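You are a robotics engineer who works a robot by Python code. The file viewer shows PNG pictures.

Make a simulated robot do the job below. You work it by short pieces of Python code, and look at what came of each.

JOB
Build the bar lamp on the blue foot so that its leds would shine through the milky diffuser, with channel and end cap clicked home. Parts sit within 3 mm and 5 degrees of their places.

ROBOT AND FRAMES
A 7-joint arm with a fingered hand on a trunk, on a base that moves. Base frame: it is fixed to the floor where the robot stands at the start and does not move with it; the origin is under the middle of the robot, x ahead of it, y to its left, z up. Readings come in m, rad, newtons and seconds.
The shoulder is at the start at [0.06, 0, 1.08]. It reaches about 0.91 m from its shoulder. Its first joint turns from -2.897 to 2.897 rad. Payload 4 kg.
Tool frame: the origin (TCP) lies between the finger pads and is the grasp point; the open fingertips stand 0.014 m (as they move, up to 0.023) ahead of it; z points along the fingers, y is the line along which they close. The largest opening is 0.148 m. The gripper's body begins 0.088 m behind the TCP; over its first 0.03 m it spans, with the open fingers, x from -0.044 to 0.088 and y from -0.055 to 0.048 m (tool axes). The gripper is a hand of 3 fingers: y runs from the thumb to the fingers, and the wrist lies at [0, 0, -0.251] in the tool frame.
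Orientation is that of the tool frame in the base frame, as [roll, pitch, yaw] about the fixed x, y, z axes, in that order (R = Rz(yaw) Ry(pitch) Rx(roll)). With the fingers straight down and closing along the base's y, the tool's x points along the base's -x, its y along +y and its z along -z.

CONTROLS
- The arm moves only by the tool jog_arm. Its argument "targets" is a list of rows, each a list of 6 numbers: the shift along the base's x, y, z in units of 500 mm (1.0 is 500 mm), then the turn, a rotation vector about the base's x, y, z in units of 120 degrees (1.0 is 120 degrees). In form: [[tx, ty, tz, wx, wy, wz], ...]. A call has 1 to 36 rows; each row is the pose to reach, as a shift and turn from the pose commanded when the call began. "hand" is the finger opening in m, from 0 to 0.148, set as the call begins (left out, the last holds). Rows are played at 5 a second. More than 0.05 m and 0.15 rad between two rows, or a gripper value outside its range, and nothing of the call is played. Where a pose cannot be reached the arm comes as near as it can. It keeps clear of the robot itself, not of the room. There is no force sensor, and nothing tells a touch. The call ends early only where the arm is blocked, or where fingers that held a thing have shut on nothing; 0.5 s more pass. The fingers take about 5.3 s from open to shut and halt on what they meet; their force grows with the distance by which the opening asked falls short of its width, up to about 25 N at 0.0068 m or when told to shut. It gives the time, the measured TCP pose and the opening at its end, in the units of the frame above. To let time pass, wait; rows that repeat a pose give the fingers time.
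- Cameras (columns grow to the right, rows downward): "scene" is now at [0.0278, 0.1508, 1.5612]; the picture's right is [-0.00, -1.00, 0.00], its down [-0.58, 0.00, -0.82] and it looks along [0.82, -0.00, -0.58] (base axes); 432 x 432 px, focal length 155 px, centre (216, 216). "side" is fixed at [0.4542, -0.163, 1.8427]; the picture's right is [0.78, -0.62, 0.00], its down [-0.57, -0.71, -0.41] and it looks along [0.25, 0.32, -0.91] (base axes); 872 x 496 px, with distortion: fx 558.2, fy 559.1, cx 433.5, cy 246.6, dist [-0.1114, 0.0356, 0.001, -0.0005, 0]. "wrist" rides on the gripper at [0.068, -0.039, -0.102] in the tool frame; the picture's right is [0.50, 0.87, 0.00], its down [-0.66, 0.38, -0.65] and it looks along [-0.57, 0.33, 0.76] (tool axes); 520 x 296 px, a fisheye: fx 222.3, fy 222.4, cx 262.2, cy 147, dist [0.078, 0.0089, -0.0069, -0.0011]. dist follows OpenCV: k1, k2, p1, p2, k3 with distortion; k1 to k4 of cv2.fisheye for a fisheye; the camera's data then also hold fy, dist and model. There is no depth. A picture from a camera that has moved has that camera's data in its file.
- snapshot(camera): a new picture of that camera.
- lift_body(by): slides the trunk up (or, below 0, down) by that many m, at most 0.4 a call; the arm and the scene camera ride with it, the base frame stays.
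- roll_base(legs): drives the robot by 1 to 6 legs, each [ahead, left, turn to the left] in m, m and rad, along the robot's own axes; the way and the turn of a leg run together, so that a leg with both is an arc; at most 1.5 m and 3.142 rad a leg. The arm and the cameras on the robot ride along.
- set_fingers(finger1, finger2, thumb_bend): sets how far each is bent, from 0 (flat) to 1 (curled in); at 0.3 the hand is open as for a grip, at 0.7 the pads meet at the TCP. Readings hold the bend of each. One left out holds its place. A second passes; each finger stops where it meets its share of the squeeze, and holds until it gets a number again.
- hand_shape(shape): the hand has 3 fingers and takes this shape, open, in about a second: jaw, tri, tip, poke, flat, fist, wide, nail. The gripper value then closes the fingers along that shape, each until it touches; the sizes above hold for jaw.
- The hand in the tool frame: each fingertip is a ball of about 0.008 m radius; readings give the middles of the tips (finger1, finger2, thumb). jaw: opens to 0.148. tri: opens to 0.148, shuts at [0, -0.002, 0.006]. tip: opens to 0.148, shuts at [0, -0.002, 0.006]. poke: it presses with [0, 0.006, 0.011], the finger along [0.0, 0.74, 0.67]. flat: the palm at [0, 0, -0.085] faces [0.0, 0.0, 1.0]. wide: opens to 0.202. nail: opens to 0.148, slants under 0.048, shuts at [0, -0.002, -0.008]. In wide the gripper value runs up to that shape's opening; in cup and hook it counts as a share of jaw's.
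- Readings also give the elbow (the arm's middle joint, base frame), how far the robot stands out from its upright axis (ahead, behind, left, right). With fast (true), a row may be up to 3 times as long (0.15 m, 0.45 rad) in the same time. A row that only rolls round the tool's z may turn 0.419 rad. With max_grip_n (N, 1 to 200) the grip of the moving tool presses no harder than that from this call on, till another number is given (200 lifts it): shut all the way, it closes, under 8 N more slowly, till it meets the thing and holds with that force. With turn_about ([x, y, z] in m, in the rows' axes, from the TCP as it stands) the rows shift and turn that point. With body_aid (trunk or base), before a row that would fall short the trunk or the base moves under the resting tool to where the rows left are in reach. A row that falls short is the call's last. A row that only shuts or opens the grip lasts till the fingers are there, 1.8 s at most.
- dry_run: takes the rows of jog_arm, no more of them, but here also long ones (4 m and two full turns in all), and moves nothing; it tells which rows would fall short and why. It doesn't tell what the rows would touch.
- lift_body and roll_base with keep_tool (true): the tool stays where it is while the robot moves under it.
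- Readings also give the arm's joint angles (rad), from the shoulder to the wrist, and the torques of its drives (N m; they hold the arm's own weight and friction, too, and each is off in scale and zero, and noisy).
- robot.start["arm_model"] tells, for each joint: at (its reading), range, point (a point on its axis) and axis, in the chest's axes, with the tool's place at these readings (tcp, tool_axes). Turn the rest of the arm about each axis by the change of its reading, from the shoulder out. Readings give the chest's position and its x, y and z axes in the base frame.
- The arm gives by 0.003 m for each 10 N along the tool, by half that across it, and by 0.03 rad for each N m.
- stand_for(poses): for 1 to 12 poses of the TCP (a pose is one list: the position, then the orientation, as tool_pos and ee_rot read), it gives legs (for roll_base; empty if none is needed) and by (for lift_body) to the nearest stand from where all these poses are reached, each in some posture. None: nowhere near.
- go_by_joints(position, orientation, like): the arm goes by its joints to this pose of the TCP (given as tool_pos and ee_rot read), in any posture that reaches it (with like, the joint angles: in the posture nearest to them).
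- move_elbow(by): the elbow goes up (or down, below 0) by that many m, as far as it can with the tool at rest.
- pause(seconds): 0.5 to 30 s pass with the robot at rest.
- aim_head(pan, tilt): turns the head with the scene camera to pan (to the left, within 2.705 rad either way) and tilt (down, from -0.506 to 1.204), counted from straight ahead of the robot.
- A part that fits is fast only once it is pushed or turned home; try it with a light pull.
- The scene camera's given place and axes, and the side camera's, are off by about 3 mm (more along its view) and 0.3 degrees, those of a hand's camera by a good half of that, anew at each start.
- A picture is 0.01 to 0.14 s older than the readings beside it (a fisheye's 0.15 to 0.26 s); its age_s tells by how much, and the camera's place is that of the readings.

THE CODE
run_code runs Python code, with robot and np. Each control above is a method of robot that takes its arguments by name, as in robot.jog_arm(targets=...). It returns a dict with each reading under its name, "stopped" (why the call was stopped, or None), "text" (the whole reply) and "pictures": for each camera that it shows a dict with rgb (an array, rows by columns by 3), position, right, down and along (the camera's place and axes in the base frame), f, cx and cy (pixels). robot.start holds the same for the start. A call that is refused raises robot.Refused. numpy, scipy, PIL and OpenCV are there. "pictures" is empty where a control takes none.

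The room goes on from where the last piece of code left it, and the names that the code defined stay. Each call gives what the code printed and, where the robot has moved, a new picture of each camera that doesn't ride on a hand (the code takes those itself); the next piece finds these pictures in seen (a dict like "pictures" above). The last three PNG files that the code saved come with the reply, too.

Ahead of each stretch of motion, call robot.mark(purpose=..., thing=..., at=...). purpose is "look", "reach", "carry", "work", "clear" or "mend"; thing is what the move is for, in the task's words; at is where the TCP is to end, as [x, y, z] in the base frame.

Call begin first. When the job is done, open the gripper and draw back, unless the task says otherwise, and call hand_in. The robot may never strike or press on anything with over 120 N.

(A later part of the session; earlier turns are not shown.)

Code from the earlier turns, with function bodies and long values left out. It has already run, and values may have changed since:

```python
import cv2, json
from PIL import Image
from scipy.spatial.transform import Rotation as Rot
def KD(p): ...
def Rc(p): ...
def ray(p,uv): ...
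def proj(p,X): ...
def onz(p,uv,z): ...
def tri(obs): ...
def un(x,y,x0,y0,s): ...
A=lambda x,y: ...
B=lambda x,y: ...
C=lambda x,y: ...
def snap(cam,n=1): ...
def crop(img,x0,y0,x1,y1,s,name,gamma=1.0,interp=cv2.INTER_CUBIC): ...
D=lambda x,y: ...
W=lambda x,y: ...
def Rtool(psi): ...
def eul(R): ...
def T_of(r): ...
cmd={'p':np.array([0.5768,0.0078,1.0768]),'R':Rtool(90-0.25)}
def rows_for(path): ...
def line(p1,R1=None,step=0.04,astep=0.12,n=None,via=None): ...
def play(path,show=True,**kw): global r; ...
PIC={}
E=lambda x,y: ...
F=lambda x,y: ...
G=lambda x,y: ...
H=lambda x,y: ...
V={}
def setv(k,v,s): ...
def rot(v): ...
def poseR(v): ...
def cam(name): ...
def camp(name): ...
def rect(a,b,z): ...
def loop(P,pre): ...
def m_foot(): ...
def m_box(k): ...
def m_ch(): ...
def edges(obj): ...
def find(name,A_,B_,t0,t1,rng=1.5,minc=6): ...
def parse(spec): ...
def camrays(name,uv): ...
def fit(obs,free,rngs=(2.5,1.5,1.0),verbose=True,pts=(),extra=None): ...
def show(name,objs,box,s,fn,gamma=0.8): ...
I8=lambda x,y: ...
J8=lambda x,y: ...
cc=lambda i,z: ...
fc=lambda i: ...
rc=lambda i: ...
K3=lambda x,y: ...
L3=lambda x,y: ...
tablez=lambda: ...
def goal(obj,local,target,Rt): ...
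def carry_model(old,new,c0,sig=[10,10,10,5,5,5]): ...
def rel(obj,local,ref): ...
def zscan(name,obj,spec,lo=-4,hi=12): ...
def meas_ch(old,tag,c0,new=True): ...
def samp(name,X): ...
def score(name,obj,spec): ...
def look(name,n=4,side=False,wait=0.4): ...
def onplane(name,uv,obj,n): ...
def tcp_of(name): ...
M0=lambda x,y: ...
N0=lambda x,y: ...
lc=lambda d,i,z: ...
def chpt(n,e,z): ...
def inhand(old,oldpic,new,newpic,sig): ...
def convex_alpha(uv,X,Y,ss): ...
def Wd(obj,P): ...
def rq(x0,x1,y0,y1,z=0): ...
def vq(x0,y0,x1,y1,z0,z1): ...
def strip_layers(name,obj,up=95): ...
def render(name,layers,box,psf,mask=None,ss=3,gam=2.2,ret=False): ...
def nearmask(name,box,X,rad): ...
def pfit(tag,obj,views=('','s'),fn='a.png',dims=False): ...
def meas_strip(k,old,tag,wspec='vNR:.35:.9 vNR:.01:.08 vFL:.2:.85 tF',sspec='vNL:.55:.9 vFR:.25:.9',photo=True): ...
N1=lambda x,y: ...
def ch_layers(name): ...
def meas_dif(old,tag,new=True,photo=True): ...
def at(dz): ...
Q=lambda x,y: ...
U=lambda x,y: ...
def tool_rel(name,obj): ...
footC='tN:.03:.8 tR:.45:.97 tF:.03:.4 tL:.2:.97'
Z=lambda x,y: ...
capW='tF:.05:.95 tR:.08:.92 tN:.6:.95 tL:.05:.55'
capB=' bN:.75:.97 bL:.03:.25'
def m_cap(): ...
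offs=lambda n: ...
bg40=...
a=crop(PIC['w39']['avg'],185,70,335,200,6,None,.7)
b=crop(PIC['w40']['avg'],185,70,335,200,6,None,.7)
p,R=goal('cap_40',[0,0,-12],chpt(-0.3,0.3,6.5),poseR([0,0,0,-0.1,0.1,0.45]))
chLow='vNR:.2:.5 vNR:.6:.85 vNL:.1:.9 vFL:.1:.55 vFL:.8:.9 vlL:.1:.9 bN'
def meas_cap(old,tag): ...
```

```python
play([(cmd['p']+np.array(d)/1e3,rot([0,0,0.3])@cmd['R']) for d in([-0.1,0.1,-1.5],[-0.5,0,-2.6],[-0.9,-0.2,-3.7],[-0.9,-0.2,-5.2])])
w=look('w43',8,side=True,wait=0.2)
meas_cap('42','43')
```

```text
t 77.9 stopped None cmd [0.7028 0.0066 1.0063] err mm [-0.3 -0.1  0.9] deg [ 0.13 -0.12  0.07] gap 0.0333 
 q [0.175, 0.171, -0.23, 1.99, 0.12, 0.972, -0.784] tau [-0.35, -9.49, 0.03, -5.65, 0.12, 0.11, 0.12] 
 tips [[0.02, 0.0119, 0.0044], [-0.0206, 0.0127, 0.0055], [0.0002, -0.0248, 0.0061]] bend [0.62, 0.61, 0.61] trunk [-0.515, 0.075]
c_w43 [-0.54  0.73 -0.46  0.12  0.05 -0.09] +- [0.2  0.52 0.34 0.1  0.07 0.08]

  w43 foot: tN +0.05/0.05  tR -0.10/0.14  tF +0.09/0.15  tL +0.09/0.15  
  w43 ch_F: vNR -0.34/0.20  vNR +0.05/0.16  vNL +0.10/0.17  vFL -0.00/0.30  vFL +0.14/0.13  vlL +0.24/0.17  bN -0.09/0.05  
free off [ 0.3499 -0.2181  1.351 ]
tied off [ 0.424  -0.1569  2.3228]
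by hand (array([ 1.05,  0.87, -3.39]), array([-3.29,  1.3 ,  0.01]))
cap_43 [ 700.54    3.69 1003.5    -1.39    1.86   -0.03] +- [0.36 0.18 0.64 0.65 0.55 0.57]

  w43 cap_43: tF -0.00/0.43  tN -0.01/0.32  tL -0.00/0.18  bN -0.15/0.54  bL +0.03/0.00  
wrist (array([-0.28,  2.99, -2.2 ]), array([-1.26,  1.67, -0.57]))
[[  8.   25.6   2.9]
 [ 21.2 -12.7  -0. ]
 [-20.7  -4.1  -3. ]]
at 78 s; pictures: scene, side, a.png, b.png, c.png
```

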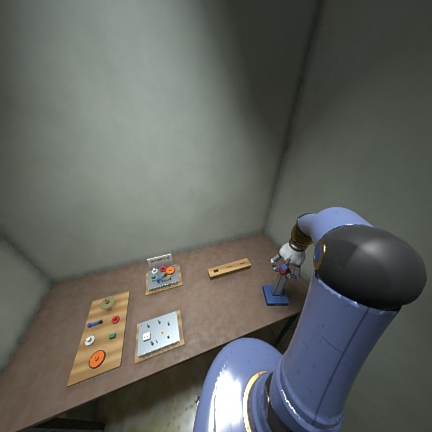

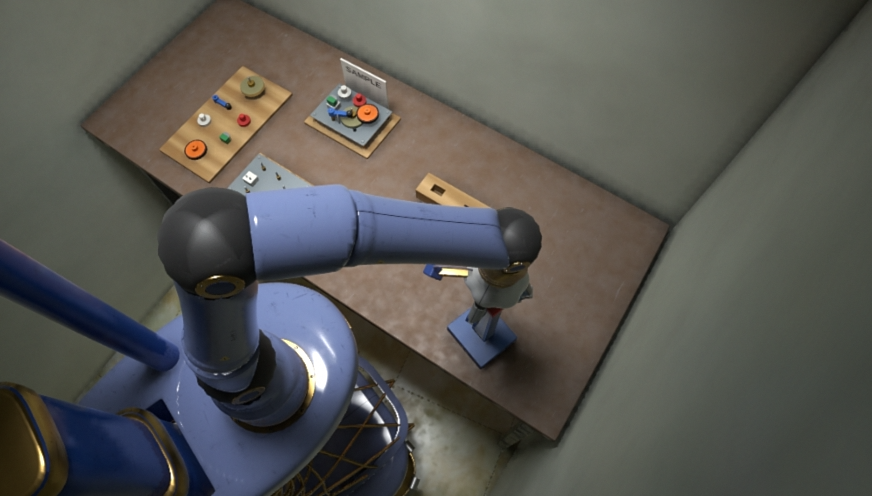

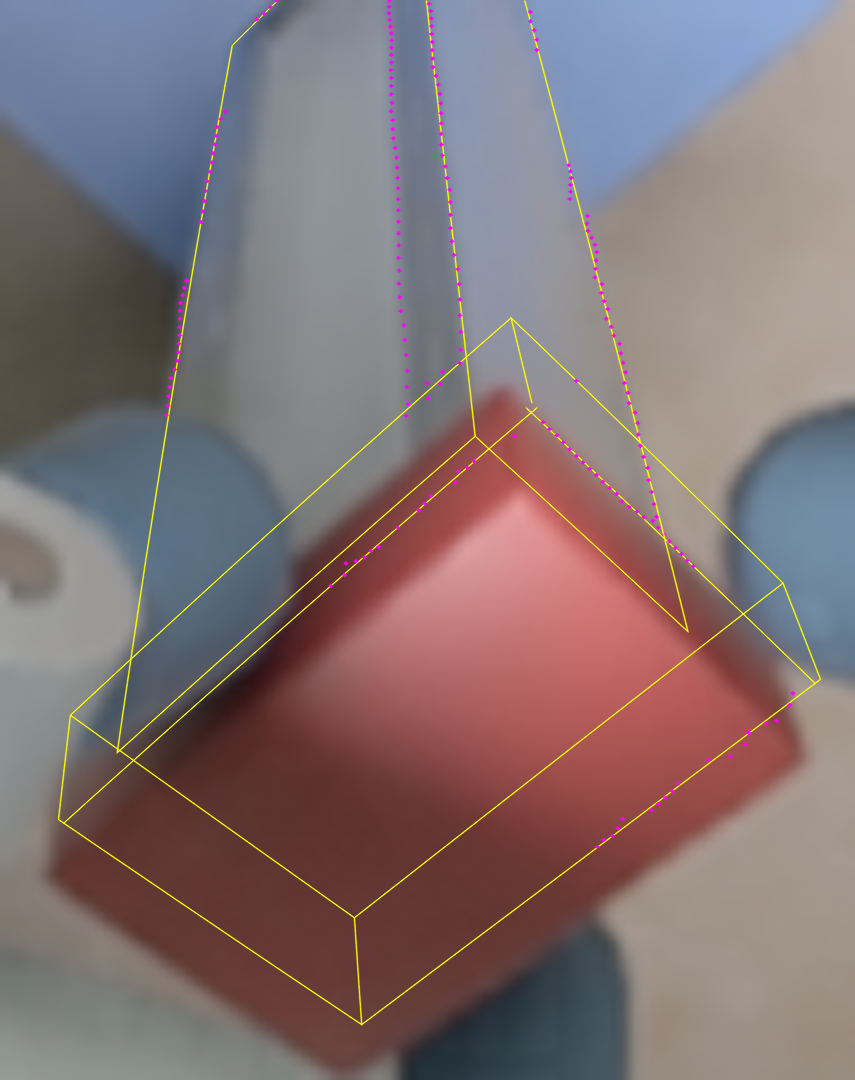

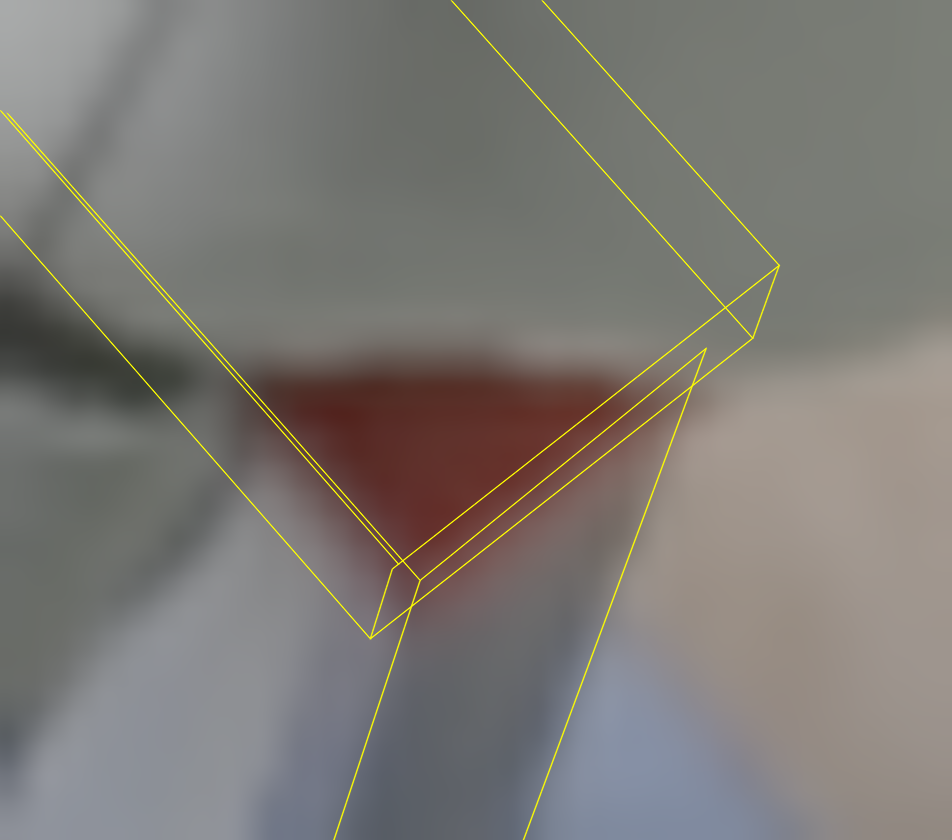

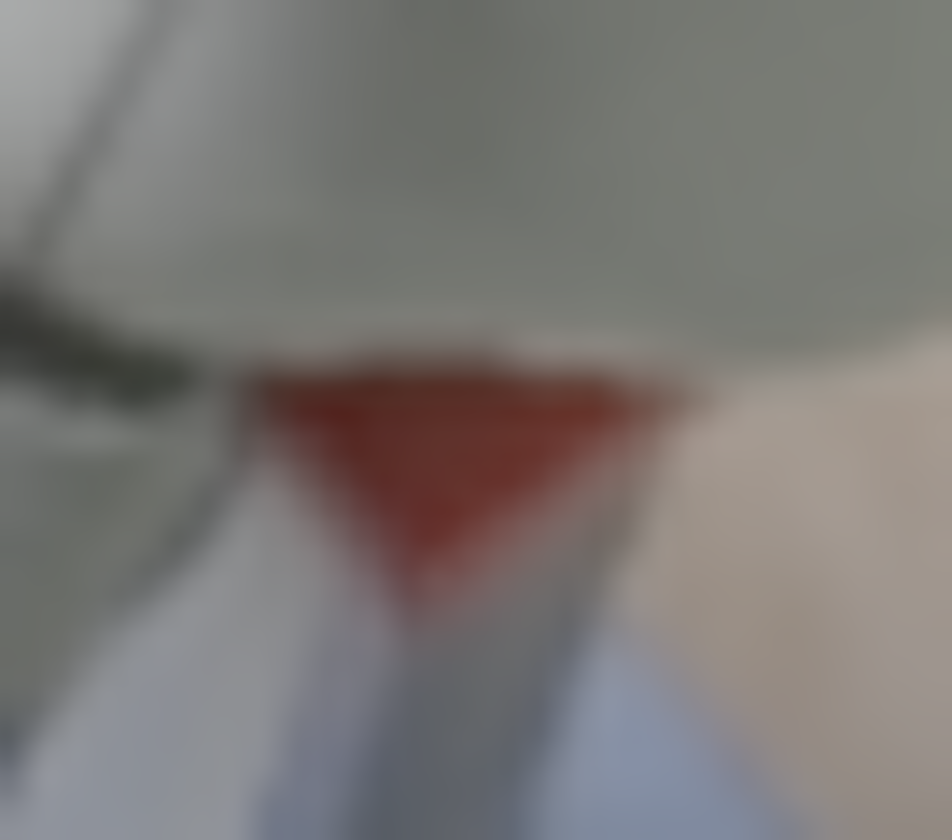

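```python
Y=lambda x,y:un(x,y,205,50,9)
setv('cap_43',V['cap_42'],[3,3,3,5,5,5])
fit([],['cap_43'],rngs=(1,),pts=[('w43','cap_43',lc('d_cap',0,0),Y(812,760)),('w43','cap_43',lc('d_cap',1,0),Y(343,1085)),('w43','cap_43',lc('d_cap',2,0),Y(42,878)),('w43','cap_43',lc('d_cap',3,1),Y(505,378)),('w43','cap_43',lc('d_cap',3,0),Y(520,482))])
capB2=' bN:.55:.97 bL:.03:.5'
for nm,sp in(('top',capW),('sil','tF:.05:.95 tR:.08:.92'+capB2),('all',capW+capB2)):
    fit([('w43','cap_43',sp)],['cap_43'],rngs=(1.2,1),verbose=2); print(nm,rel('cap_43',[0,0,-12],'ch_F'))
print(tool_rel('w43','cap_43'))
show('w43',[('cap_43',''),('ch_F','tN tL vNR vNL vFL bN bL')],(200,55,300,175),9,'a.png',0.6)
show('w43s',[('cap_43',''),('ch_F','tN tR vNR vFR')],(478,295,512,325),28,'b.png',0.5)
show('w43',[('foot','tN tR tL tF bN bL'),('ch_F','tN tL vNR vNL vFL bN bL')],(185,0,305,100),9,'c.png',0.8)
for n in('w8','w9','w10','w16','w26','w40','w41','w42','w43'):
    o,R=cam(n); print(n,offs(n),np.degrees(Rot.from_matrix(PIC[n]['cmd']['R'].T@R).as_rotvec()),V['c_'+n])
```

```text
cap_43 [ 701.49    1.17 1007.9     0.6     1.23   -0.48] +- [0.34 0.28 0.6  0.69 0.78 0.36]
cap_43 [ 702.11    1.   1007.33   -0.52    1.1    -0.49] +- [0.32 0.26 0.52 0.51 0.44 0.28]

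  w43 cap_43: tF +0.00/0.27  tR +0.00/0.09  tN -0.01/0.09  tL -0.00/0.35  
top (array([1.42, 0.45, 1.62]), array([-0.39,  0.91, -1.02]))
cap_43 [ 701.23    1.07 1008.04    1.07   -0.61    0.49] +- [0.16 0.11 0.26 0.53 0.73 0.28]

  w43 cap_43: tF -0.04/0.27  tR +0.04/0.09  bN -0.05/0.16  bL -0.02/0.17  
sil (array([0.9 , 0.85, 2.33]), array([ 1.19, -0.82, -0.05]))
cap_43 [ 701.52    1.19 1007.86    0.05    0.42    0.33] +- [0.15 0.11 0.25 0.31 0.68 0.25]

  w43 cap_43: tF -0.07/0.29  tR +0.05/0.13  tN +0.65/0.00  tL -0.17/0.29  bN -0.12/0.17  bL +0.08/0.17  
all (array([0.98, 0.76, 2.14]), array([ 0.18,  0.22, -0.21]))
[[  7.3  28.1  -2.4]
 [ 20.2 -10.4  -4.6]
 [-21.7  -1.5  -6.7]]
w8 [ 0.1903 -0.3283  0.8706] [-37.2504 -20.8428  57.6092] [ 0.6989  0.5966  0.6869 -0.0267  0.0794  0.0516]
w9 [0.0818 0.2244 0.429 ] [-36.8765 -21.119   57.4136] [ 0.0038 -0.7753  0.9845  0.0864  0.0142 -0.0223]
w10 [-0.647   0.3651 -0.5941] [-36.9571 -21.2397  57.3005] [-0.6212  0.3856  0.3086 -0.0284 -0.0116 -0.1196]
w16 [-0.8041  1.1938 -1.8932] [-36.9166 -21.3101  57.3773] [-0.6241 -0.4725  0.0434  0.1365 -0.0923  0.0403]
w26 [-0.1771 -0.1041  1.8319] [-36.8096 -21.0212  57.4771] [ 0.9537  0.6716 -0.2206 -0.0416 -0.1914 -0.0008]
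w40 [0.4537 0.1309 2.8287] [-37.2155 -20.6613  57.1556] [ 2.5417  2.4959 -0.8315  0.2612  0.3467 -0.1814]
w41 [ 0.0644 -0.5222  2.9173] [-36.8853 -20.9332  57.6431] [-0.1635  0.2292  0.1104  0.0931 -0.13   -0.115 ]
w42 [-0.0998 -0.6485  2.8602] [-36.9192 -20.9522  57.5541] [ 1.266  -0.1129  0.0116  0.1054 -0.1484 -0.0608]
w43 [ 0.424  -0.1569  2.3228] [-36.9422 -20.8387  57.3043] [-0.384   1.3715 -1.1807  0.1629  0.0279 -0.0889]
at 78 s; pictures: a.png, b.png, c.png
```

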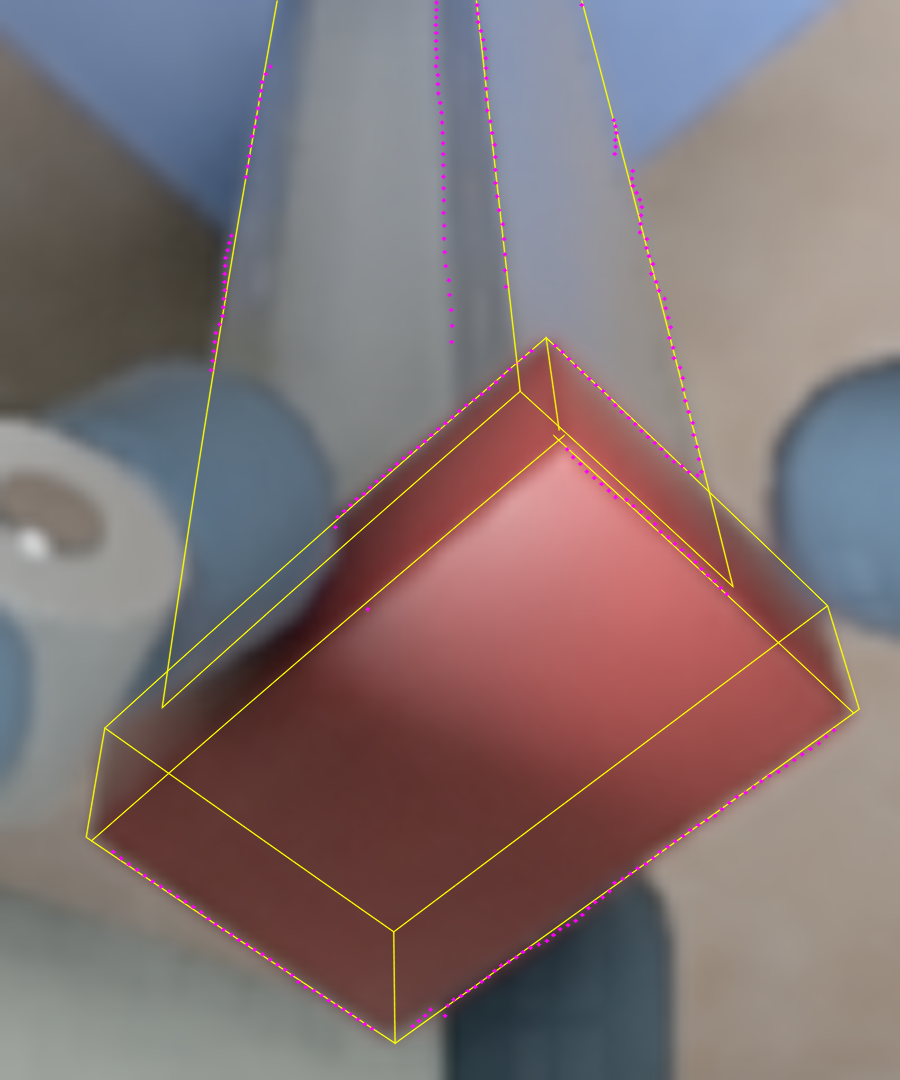

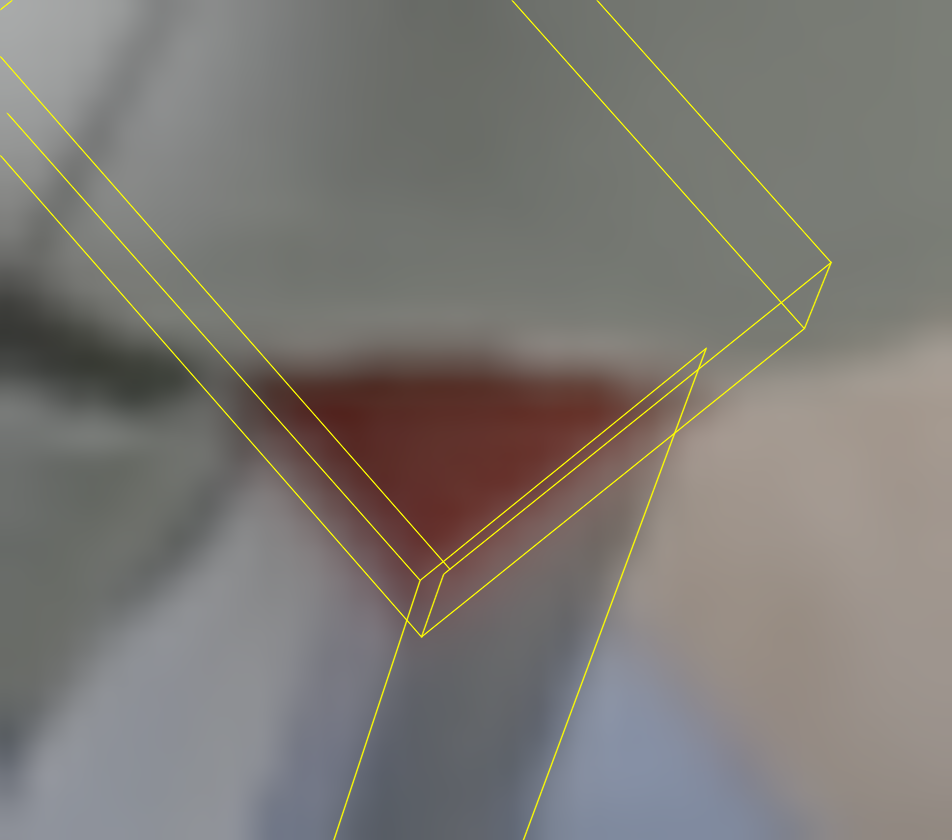

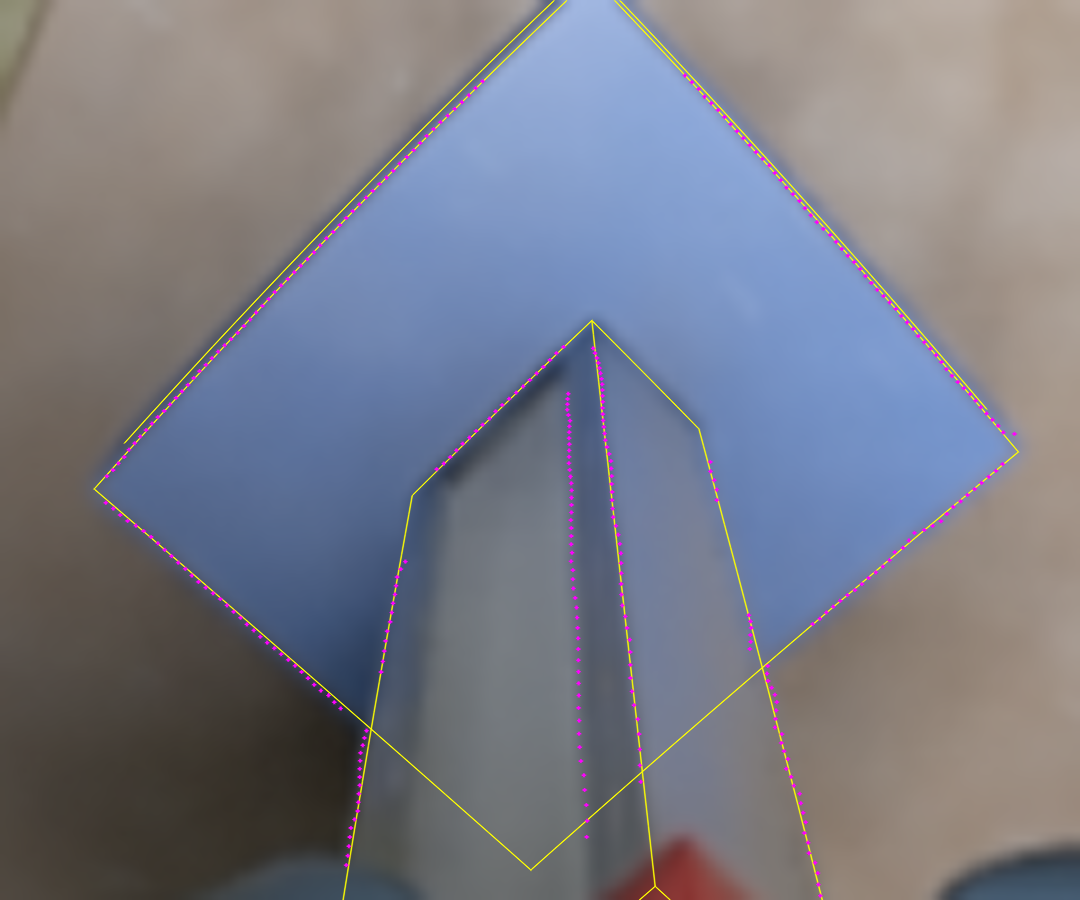

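```python
play([(cmd['p']+np.array(d)/1e3,cmd['R']) for d in([-0.6,-0.35,-0.2],[-1.0,-0.6,-0.7],[-1.35,-0.8,-1.4],[-1.6,-0.9,-2.4])])
w=look('w44',8,side=True,wait=0.2)
def meas_cap2(old,tag,zs=np.arange(-9,1.1,0.5)):
    n='w'+tag; o='cap_'+tag
    fit([(n,'foot',footC)],['c_'+n],rngs=(2,1),verbose=0)
    fit([(n,'foot',footC),(n,'ch_F',chLow)],['c_'+n],rngs=(1.5,1),verbose=0,extra=lambda:(offs(n)-[.4,-.3,2.3])/[.6,.6,.1]); print('off',offs(n))
    setv(o,V['cap_'+old],[3,3,3,5,5,5]); v0=V[o].copy(); best=(-1e9,None); P=PIC[n]['avg']; red=P[...,0]-(P[...,1]+P[...,2])/2; red=np.clip((red/(P.mean(-1)+5)-0.3)*5,-1,1)
    for dz in zs:
        for dx in(-2,-1,0,1):
            for dy in(-2,-1,0,1):
                V[o]=v0+[dx,dy,dz,0,0,0]; a,b,h=V['d_cap'][:3]; uv=proj(camp(n),Wd(o,np.vstack([rect(a,b,0),rect(a,b,-h)])))
                m=np.zeros(red.shape,np.uint8); cv2.fillConvexPoly(m,cv2.convexHull(np.int32(uv*16)),1,8,4); sc_=(red*m).sum()
                if sc_>best[0]: best=(sc_,V[o].copy())
    V[o]=best[1]
    for nm,sp in(('top',capW),('sil','tF:.05:.95 tR:.08:.92'+capB2),('all',capW+capB2)):
        fit([(n,o,sp)],[o],rngs=(2,1.5),verbose=0); print(nm,rel(o,[0,0,-12],'ch_F'))
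    print(tool_rel(n,o))
    show(n,[(o,''),('ch_F','tN tL vNR vNL vFL bN bL')],(200,55,305,180),8,'a.png',0.6)
    show(n+'s',[(o,''),('ch_F','tN tR vNR vFR')],(478,295,512,325),20,'b.png',0.5)
meas_cap2('43','44')
```

```text
t 79.1 stopped None cmd [0.7012 0.0057 1.0039] err mm [-0.8 -0.4  0.2] deg [ 0.13 -0.12  0.19] gap 0.0344 
 q [0.178, 0.169, -0.232, 2.002, 0.122, 0.962, -0.791] tau [0.09, -9.6, -0.32, -5.04, -0.13, 0.36, 0.14] 
 tips [[0.0228, 0.0125, 0.0048], [-0.0222, 0.0138, 0.0056], [0.0002, -0.0248, 0.0061]] bend [0.61, 0.6, 0.61] trunk [-0.515, 0.075]
off [-0.1913 -0.8979  2.22  ]
top (array([ 2.59, -3.11, -4.73]), array([-3.36, -1.25,  1.33]))
sil (array([ 1.36, -1.98, -2.8 ]), array([ 1.39, -5.44,  4.43]))
all (array([ 1.37, -1.86, -2.62]), array([ 1.48, -7.23,  4.68]))
[[  8.6  31.7  -2. ]
 [ 19.2 -12.   -4.7]
 [-23.1   1.7  -1.4]]
at 79 s; pictures: scene, side, a.png, b.png
```

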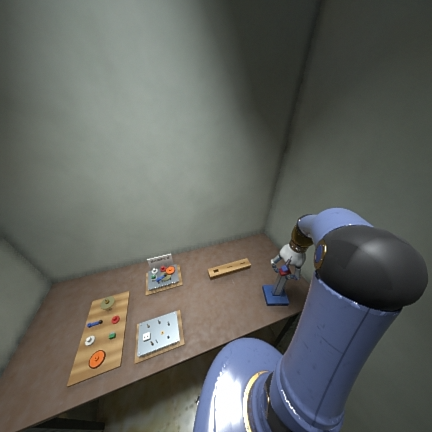

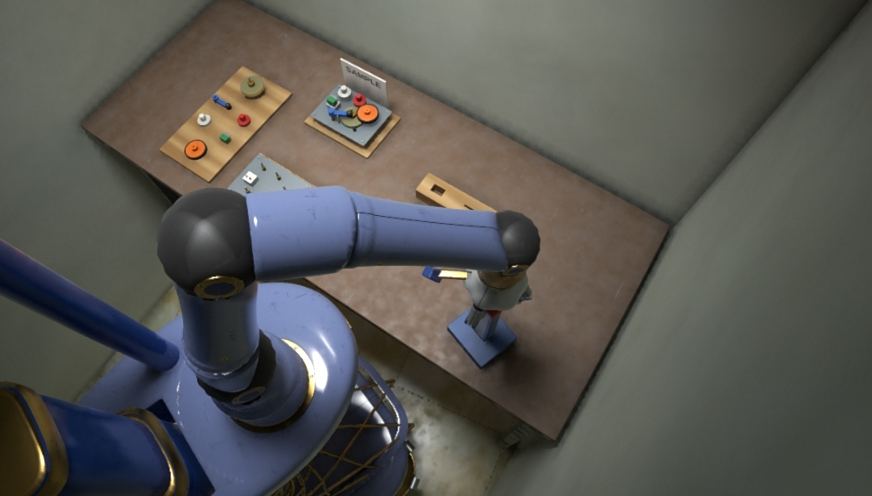

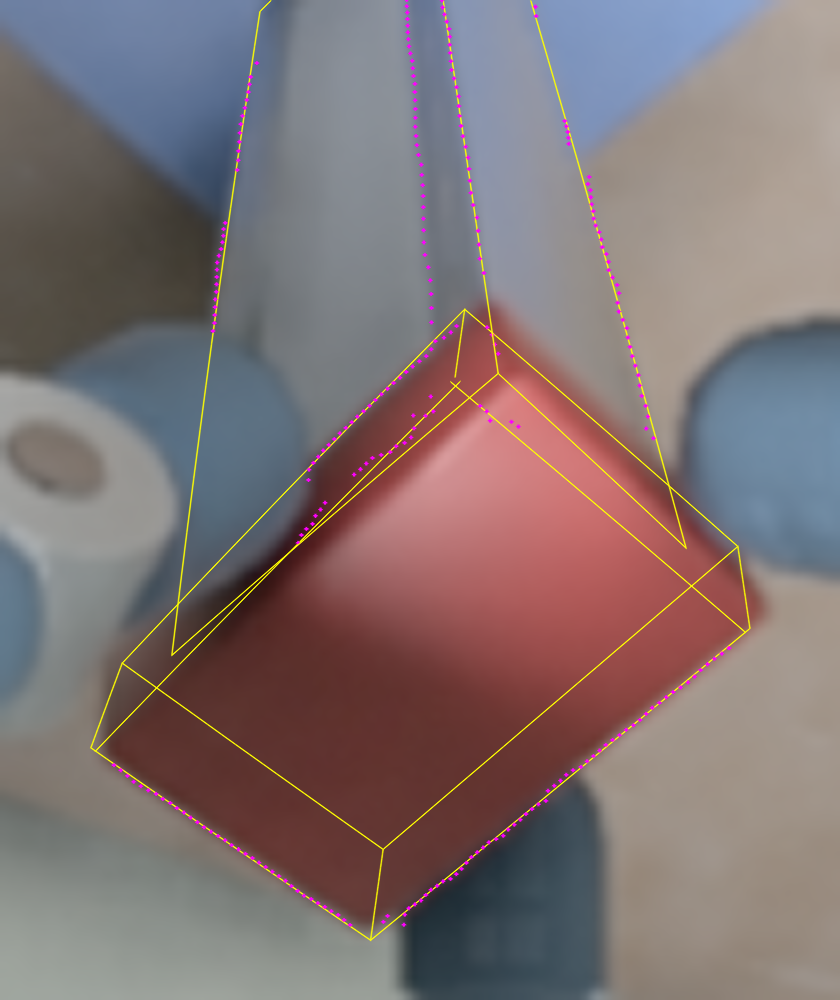

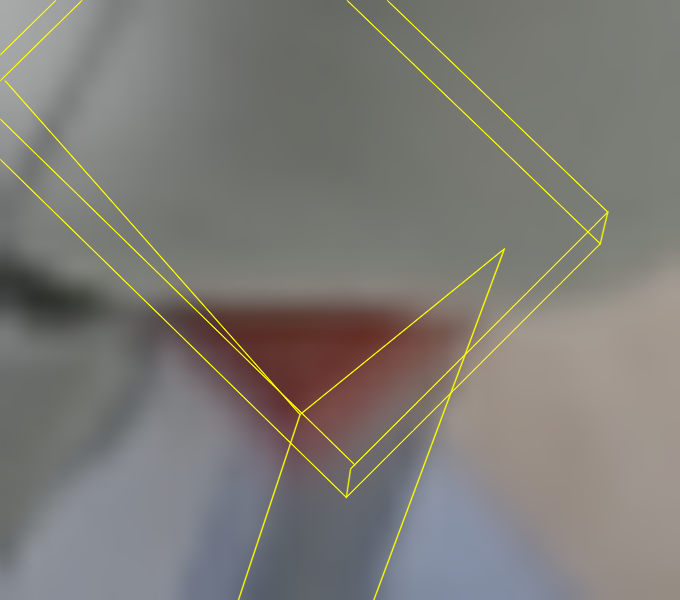

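```python
Y2=lambda x,y:un(x,y,200,55,8)
def cap_pts(tag,FL,FR,NR,NLb,NLt):
    n='w'+tag;o='cap_'+tag; setv(o,V['cap_43'],[5,5,8,10,10,5])
    fit([],[o],rngs=(1,),verbose=0,pts=[(n,o,lc('d_cap',0,0),Y2(*FL)),(n,o,lc('d_cap',1,0),Y2(*FR)),(n,o,lc('d_cap',2,0),Y2(*NR)),(n,o,lc('d_cap',3,1),Y2(*NLb)),(n,o,lc('d_cap',3,0),Y2(*NLt))]); print('pts',rel(o,[0,0,-12],'ch_F')); v=V[o].copy()
    for nm,sp in(('top',capW),('sil','tF:.05:.95 tR:.08:.92'+capB2),('all',capW+capB2)):
        V[o]=v.copy(); fit([(n,o,sp)],[o],rngs=(1.5,1.2),verbose=0); print(nm,rel(o,[0,0,-12],'ch_F'))
    print(tool_rel(n,o)); print('rim inner corners FL FR NR NL',[rel(o,q,'ch_F')[0] for q in rect(11.4,18.5,-12)])
    show(n,[(o,''),('ch_F','tN tL vNR vNL vFL bN bL')],(200,55,305,180),8,'a.png',0.6)
    show(n+'s',[(o,''),('ch_F','tN tR vNR vFR')],(478,295,512,325),20,'b.png',0.5)
cap_pts('44',(773,612),(371,940),(92,750),(490,292),(520,368))
crop(PIC['w44']['avg'],200,55,305,180,8,'c.png',0.6);
```

```text
pts (array([-0.26, -0.49, -1.06]), array([-4.78,  0.43, -0.4 ]))
top (array([ 0.65, -1.19, -2.24]), array([-6.1 ,  0.76, -0.37]))
sil (array([ 0.34, -0.92, -1.77]), array([-3.6 , -1.93,  1.17]))
all (array([ 0.39, -1.21, -2.15]), array([-6.36,  1.62, -0.09]))
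[[  5.2  29.8   2.7]
 [ 19.8 -12.2  -3.8]
 [-23.5  -1.9  -5.7]]
rim inner corners FL FR NR NL [array([11.78, 17.14, -4.51]), array([ 11.78, -19.63,  -0.42]), array([-11.01, -19.56,   0.22]), array([-11.01,  17.21,  -3.87])]
at 79 s; pictures: a.png, b.png, c.png
```

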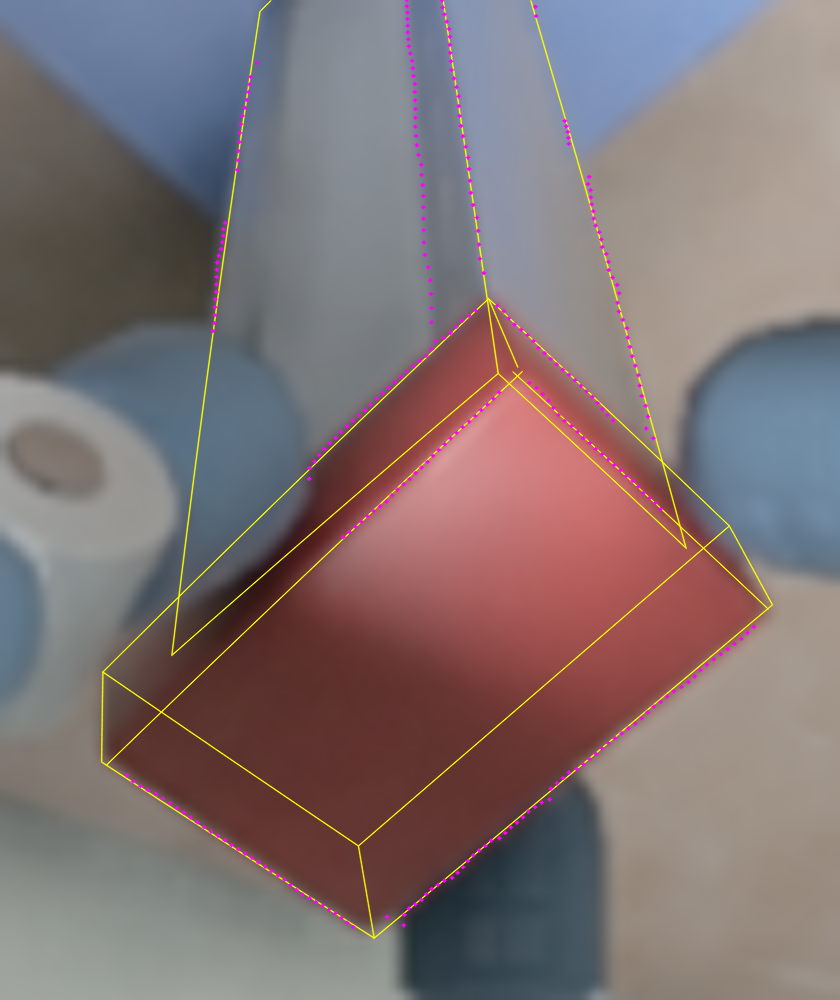

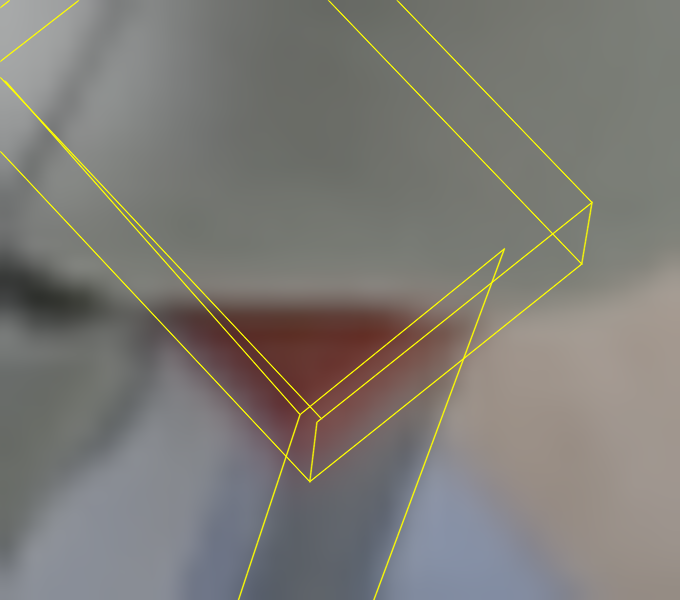

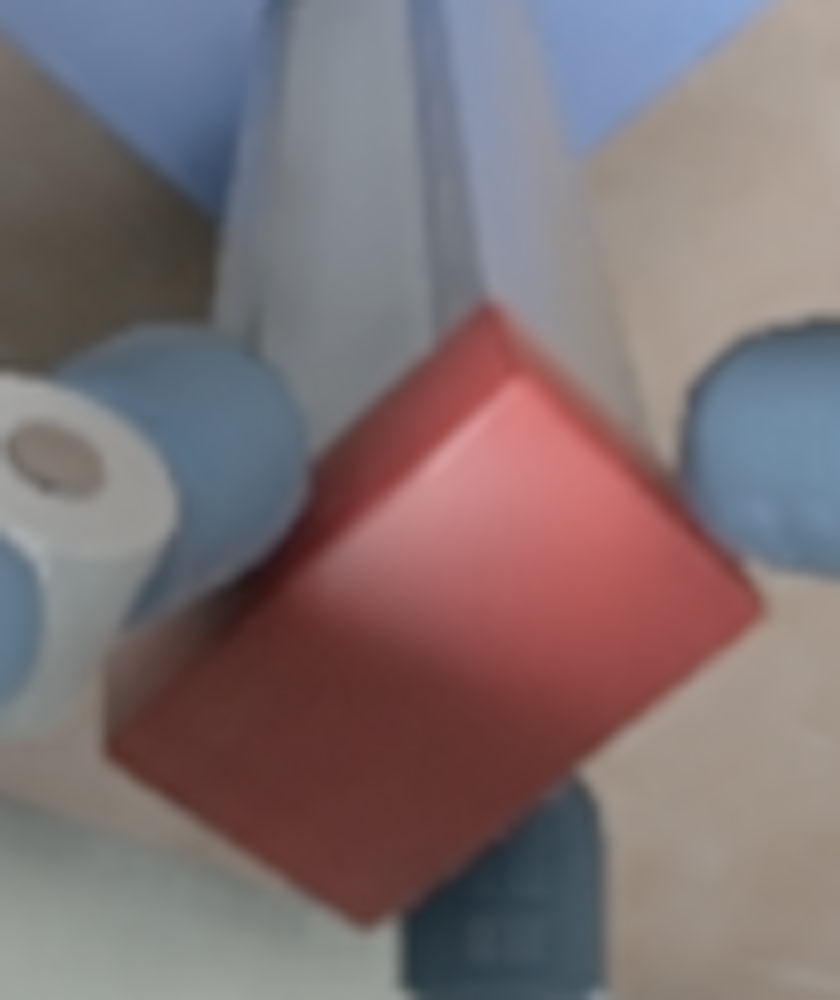

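```python
play([(cmd['p']+np.array(d)/1e3,cmd['R']) for d in([0.1,0,-1.5],[0.2,0.1,-3],[0.3,0.2,-4.5],[0.3,0.2,-6])])
w=look('w45',8,side=True,wait=0.2)
def cam_fit(tag):
    n='w'+tag
    fit([(n,'foot',footC)],['c_'+n],rngs=(2,1),verbose=0); print('foot only',offs(n))
    fit([(n,'foot',footC),(n,'ch_F',chLow)],['c_'+n],rngs=(1.5,1),verbose=0,extra=lambda:(offs(n)-[.4,-.3,2.3])/[.6,.6,.1]); print('off',offs(n))
chLow='vNR:.2:.5 vNR:.6:.8 vNL:.1:.85 vFL:.1:.55 vFL:.75:.85 vlL:.1:.85 bN'
cam_fit('45'); crop(w['avg'],200,55,305,180,8,'c.png',0.6);
```

```text
t 80.2 stopped None cmd [0.7015 0.0059 0.9979] err mm [-1.2 -0.1  2. ] deg [ 0.13 -0.12  0.19] gap 0.0344 
 q [0.18, 0.178, -0.232, 2.009, 0.124, 0.948, -0.792] tau [-0.11, -8.75, -0.08, -4.91, 0.01, 0.12, 0.09] 
 tips [[0.0228, 0.0125, 0.0048], [-0.0222, 0.0138, 0.0056], [0.0002, -0.0248, 0.0061]] bend [0.61, 0.6, 0.61] trunk [-0.515, 0.075]
foot only [-0.9193 -0.6967  2.8168]
off [-0.4969 -0.942   2.3301]
at 80 s; pictures: scene, side, c.png
```

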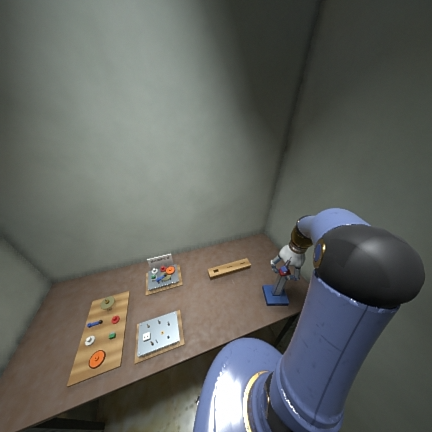

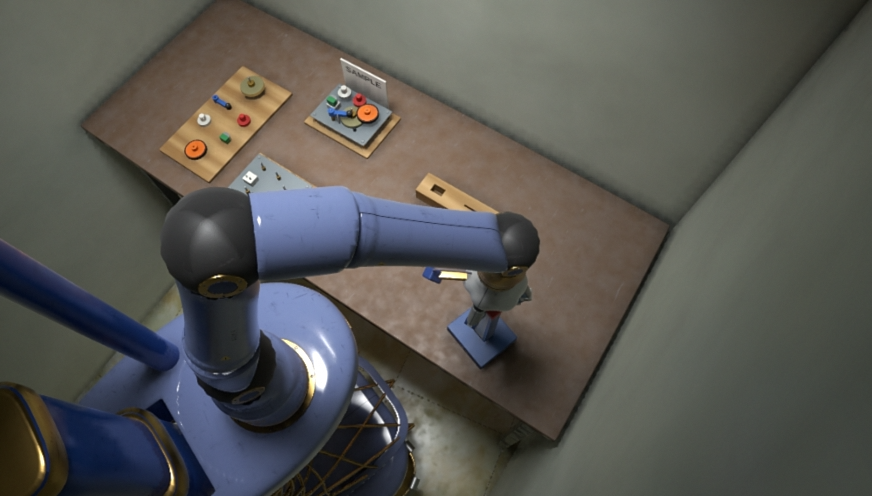

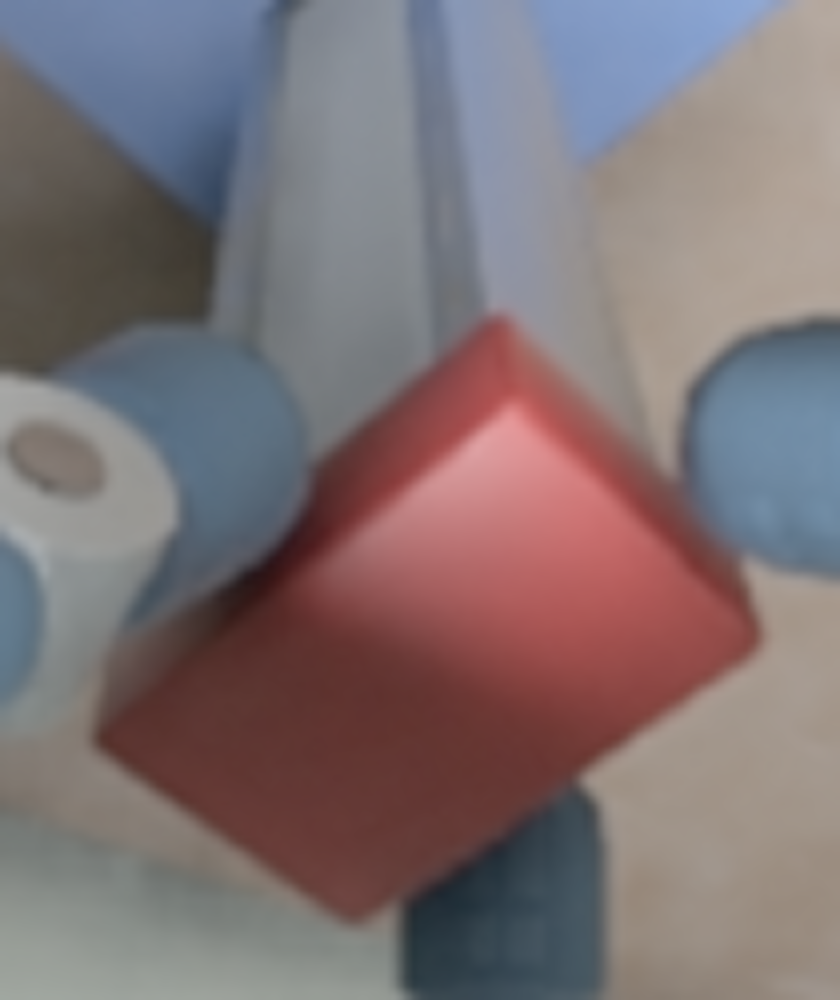

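```python
cap_pts('45',(768,640),(353,932),(88,742),(503,305),(515,393))
```

```text
pts (array([ 0.24, -0.63, -6.9 ]), array([-0.1 , -0.03, -1.36]))
top (array([ 0.8 , -0.83, -7.14]), array([-0.33, -0.12, -0.84]))
sil (array([ 0.26, -0.41, -6.41]), array([ 1.32, -2.31,  0.09]))
all (array([-0.1 , -0.27, -6.12]), array([ 0.32,  1.13, -0.35]))
[[  5.7  30.6  -2.8]
 [ 20.5 -11.9  -4.5]
 [-22.9  -2.   -7.3]]
rim inner corners FL FR NR NL [array([11.42, 18.16, -6.24]), array([ 11.19, -18.83,  -6.45]), array([-11.61, -18.69,  -6.  ]), array([-11.38,  18.3 ,  -5.79])]
at 80 s; pictures: a.png, b.png
```

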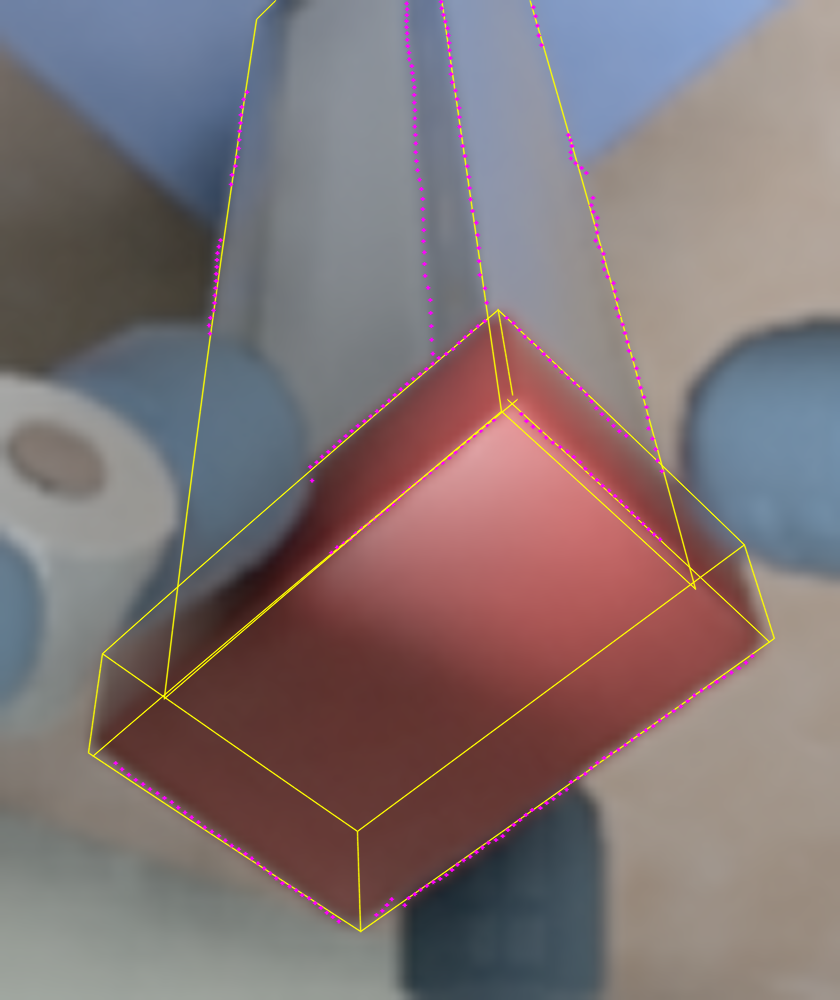

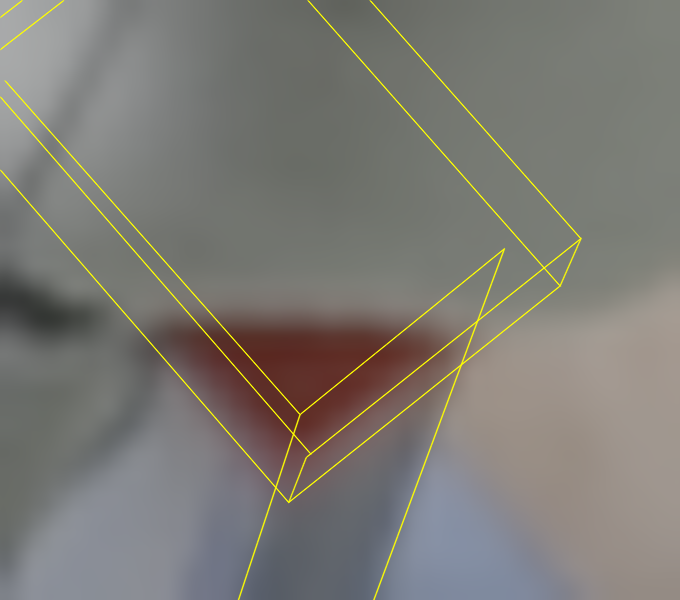

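```python
play([(cmd['p']+np.array(d)/1e3,cmd['R']) for d in([0,0,-0.3],[0,0,-0.6],[0,0,-0.9],[0,0,-1.2])],hand=0.026,max_grip_n=25)
w=look('w46',4,wait=0.5); crop(w['avg'],200,55,305,180,6,'b.png',0.6)
play([(cmd['p']+np.array(d)/1e3,cmd['R']) for d in([0,0,-1.5],[0,0,-3],[0,0,-4.5])])
w=look('w47',6,side=True,wait=0.2); cam_fit('47'); crop(w['avg'],200,55,305,180,8,'c.png',0.6);
```

```text
t 81.7 stopped None cmd [0.7015 0.0059 0.9967] err mm [-0.2 -0.4  0.5] deg [ 0.13 -0.12  0.19] gap 0.0332 
 q [0.18, 0.18, -0.23, 2.012, 0.126, 0.942, -0.792] tau [0.66, -8.87, -0.78, -5.06, -0.31, -0.25, 0.09] 
 tips [[0.0167, 0.0091, 0.0035], [-0.0189, 0.0141, 0.0058], [0.0006, -0.0203, 0.0034]] bend [0.65, 0.62, 0.62] trunk [-0.515, 0.075]
t 82.5 stopped None cmd [0.7015 0.0059 0.9922] err mm [-1.9  0.2  5. ] deg [-0.02 -0.05  0.19] gap 0.0341 
 q [0.18, 0.185, -0.23, 2.011, 0.126, 0.939, -0.794] tau [0.74, -6.36, -1.11, -4.11, -0.52, -0.61, 0.14] 
 tips [[0.0166, 0.01, 0.0031], [-0.0192, 0.0134, 0.0038], [0.0006, -0.0203, 0.0034]] bend [0.65, 0.62, 0.62] trunk [-0.515, 0.075]
foot only [-1.6858  0.4085  4.9768]
off [-0.8298  0.2807  2.4124]
at 83 s; pictures: scene, side, b.png, c.png
```

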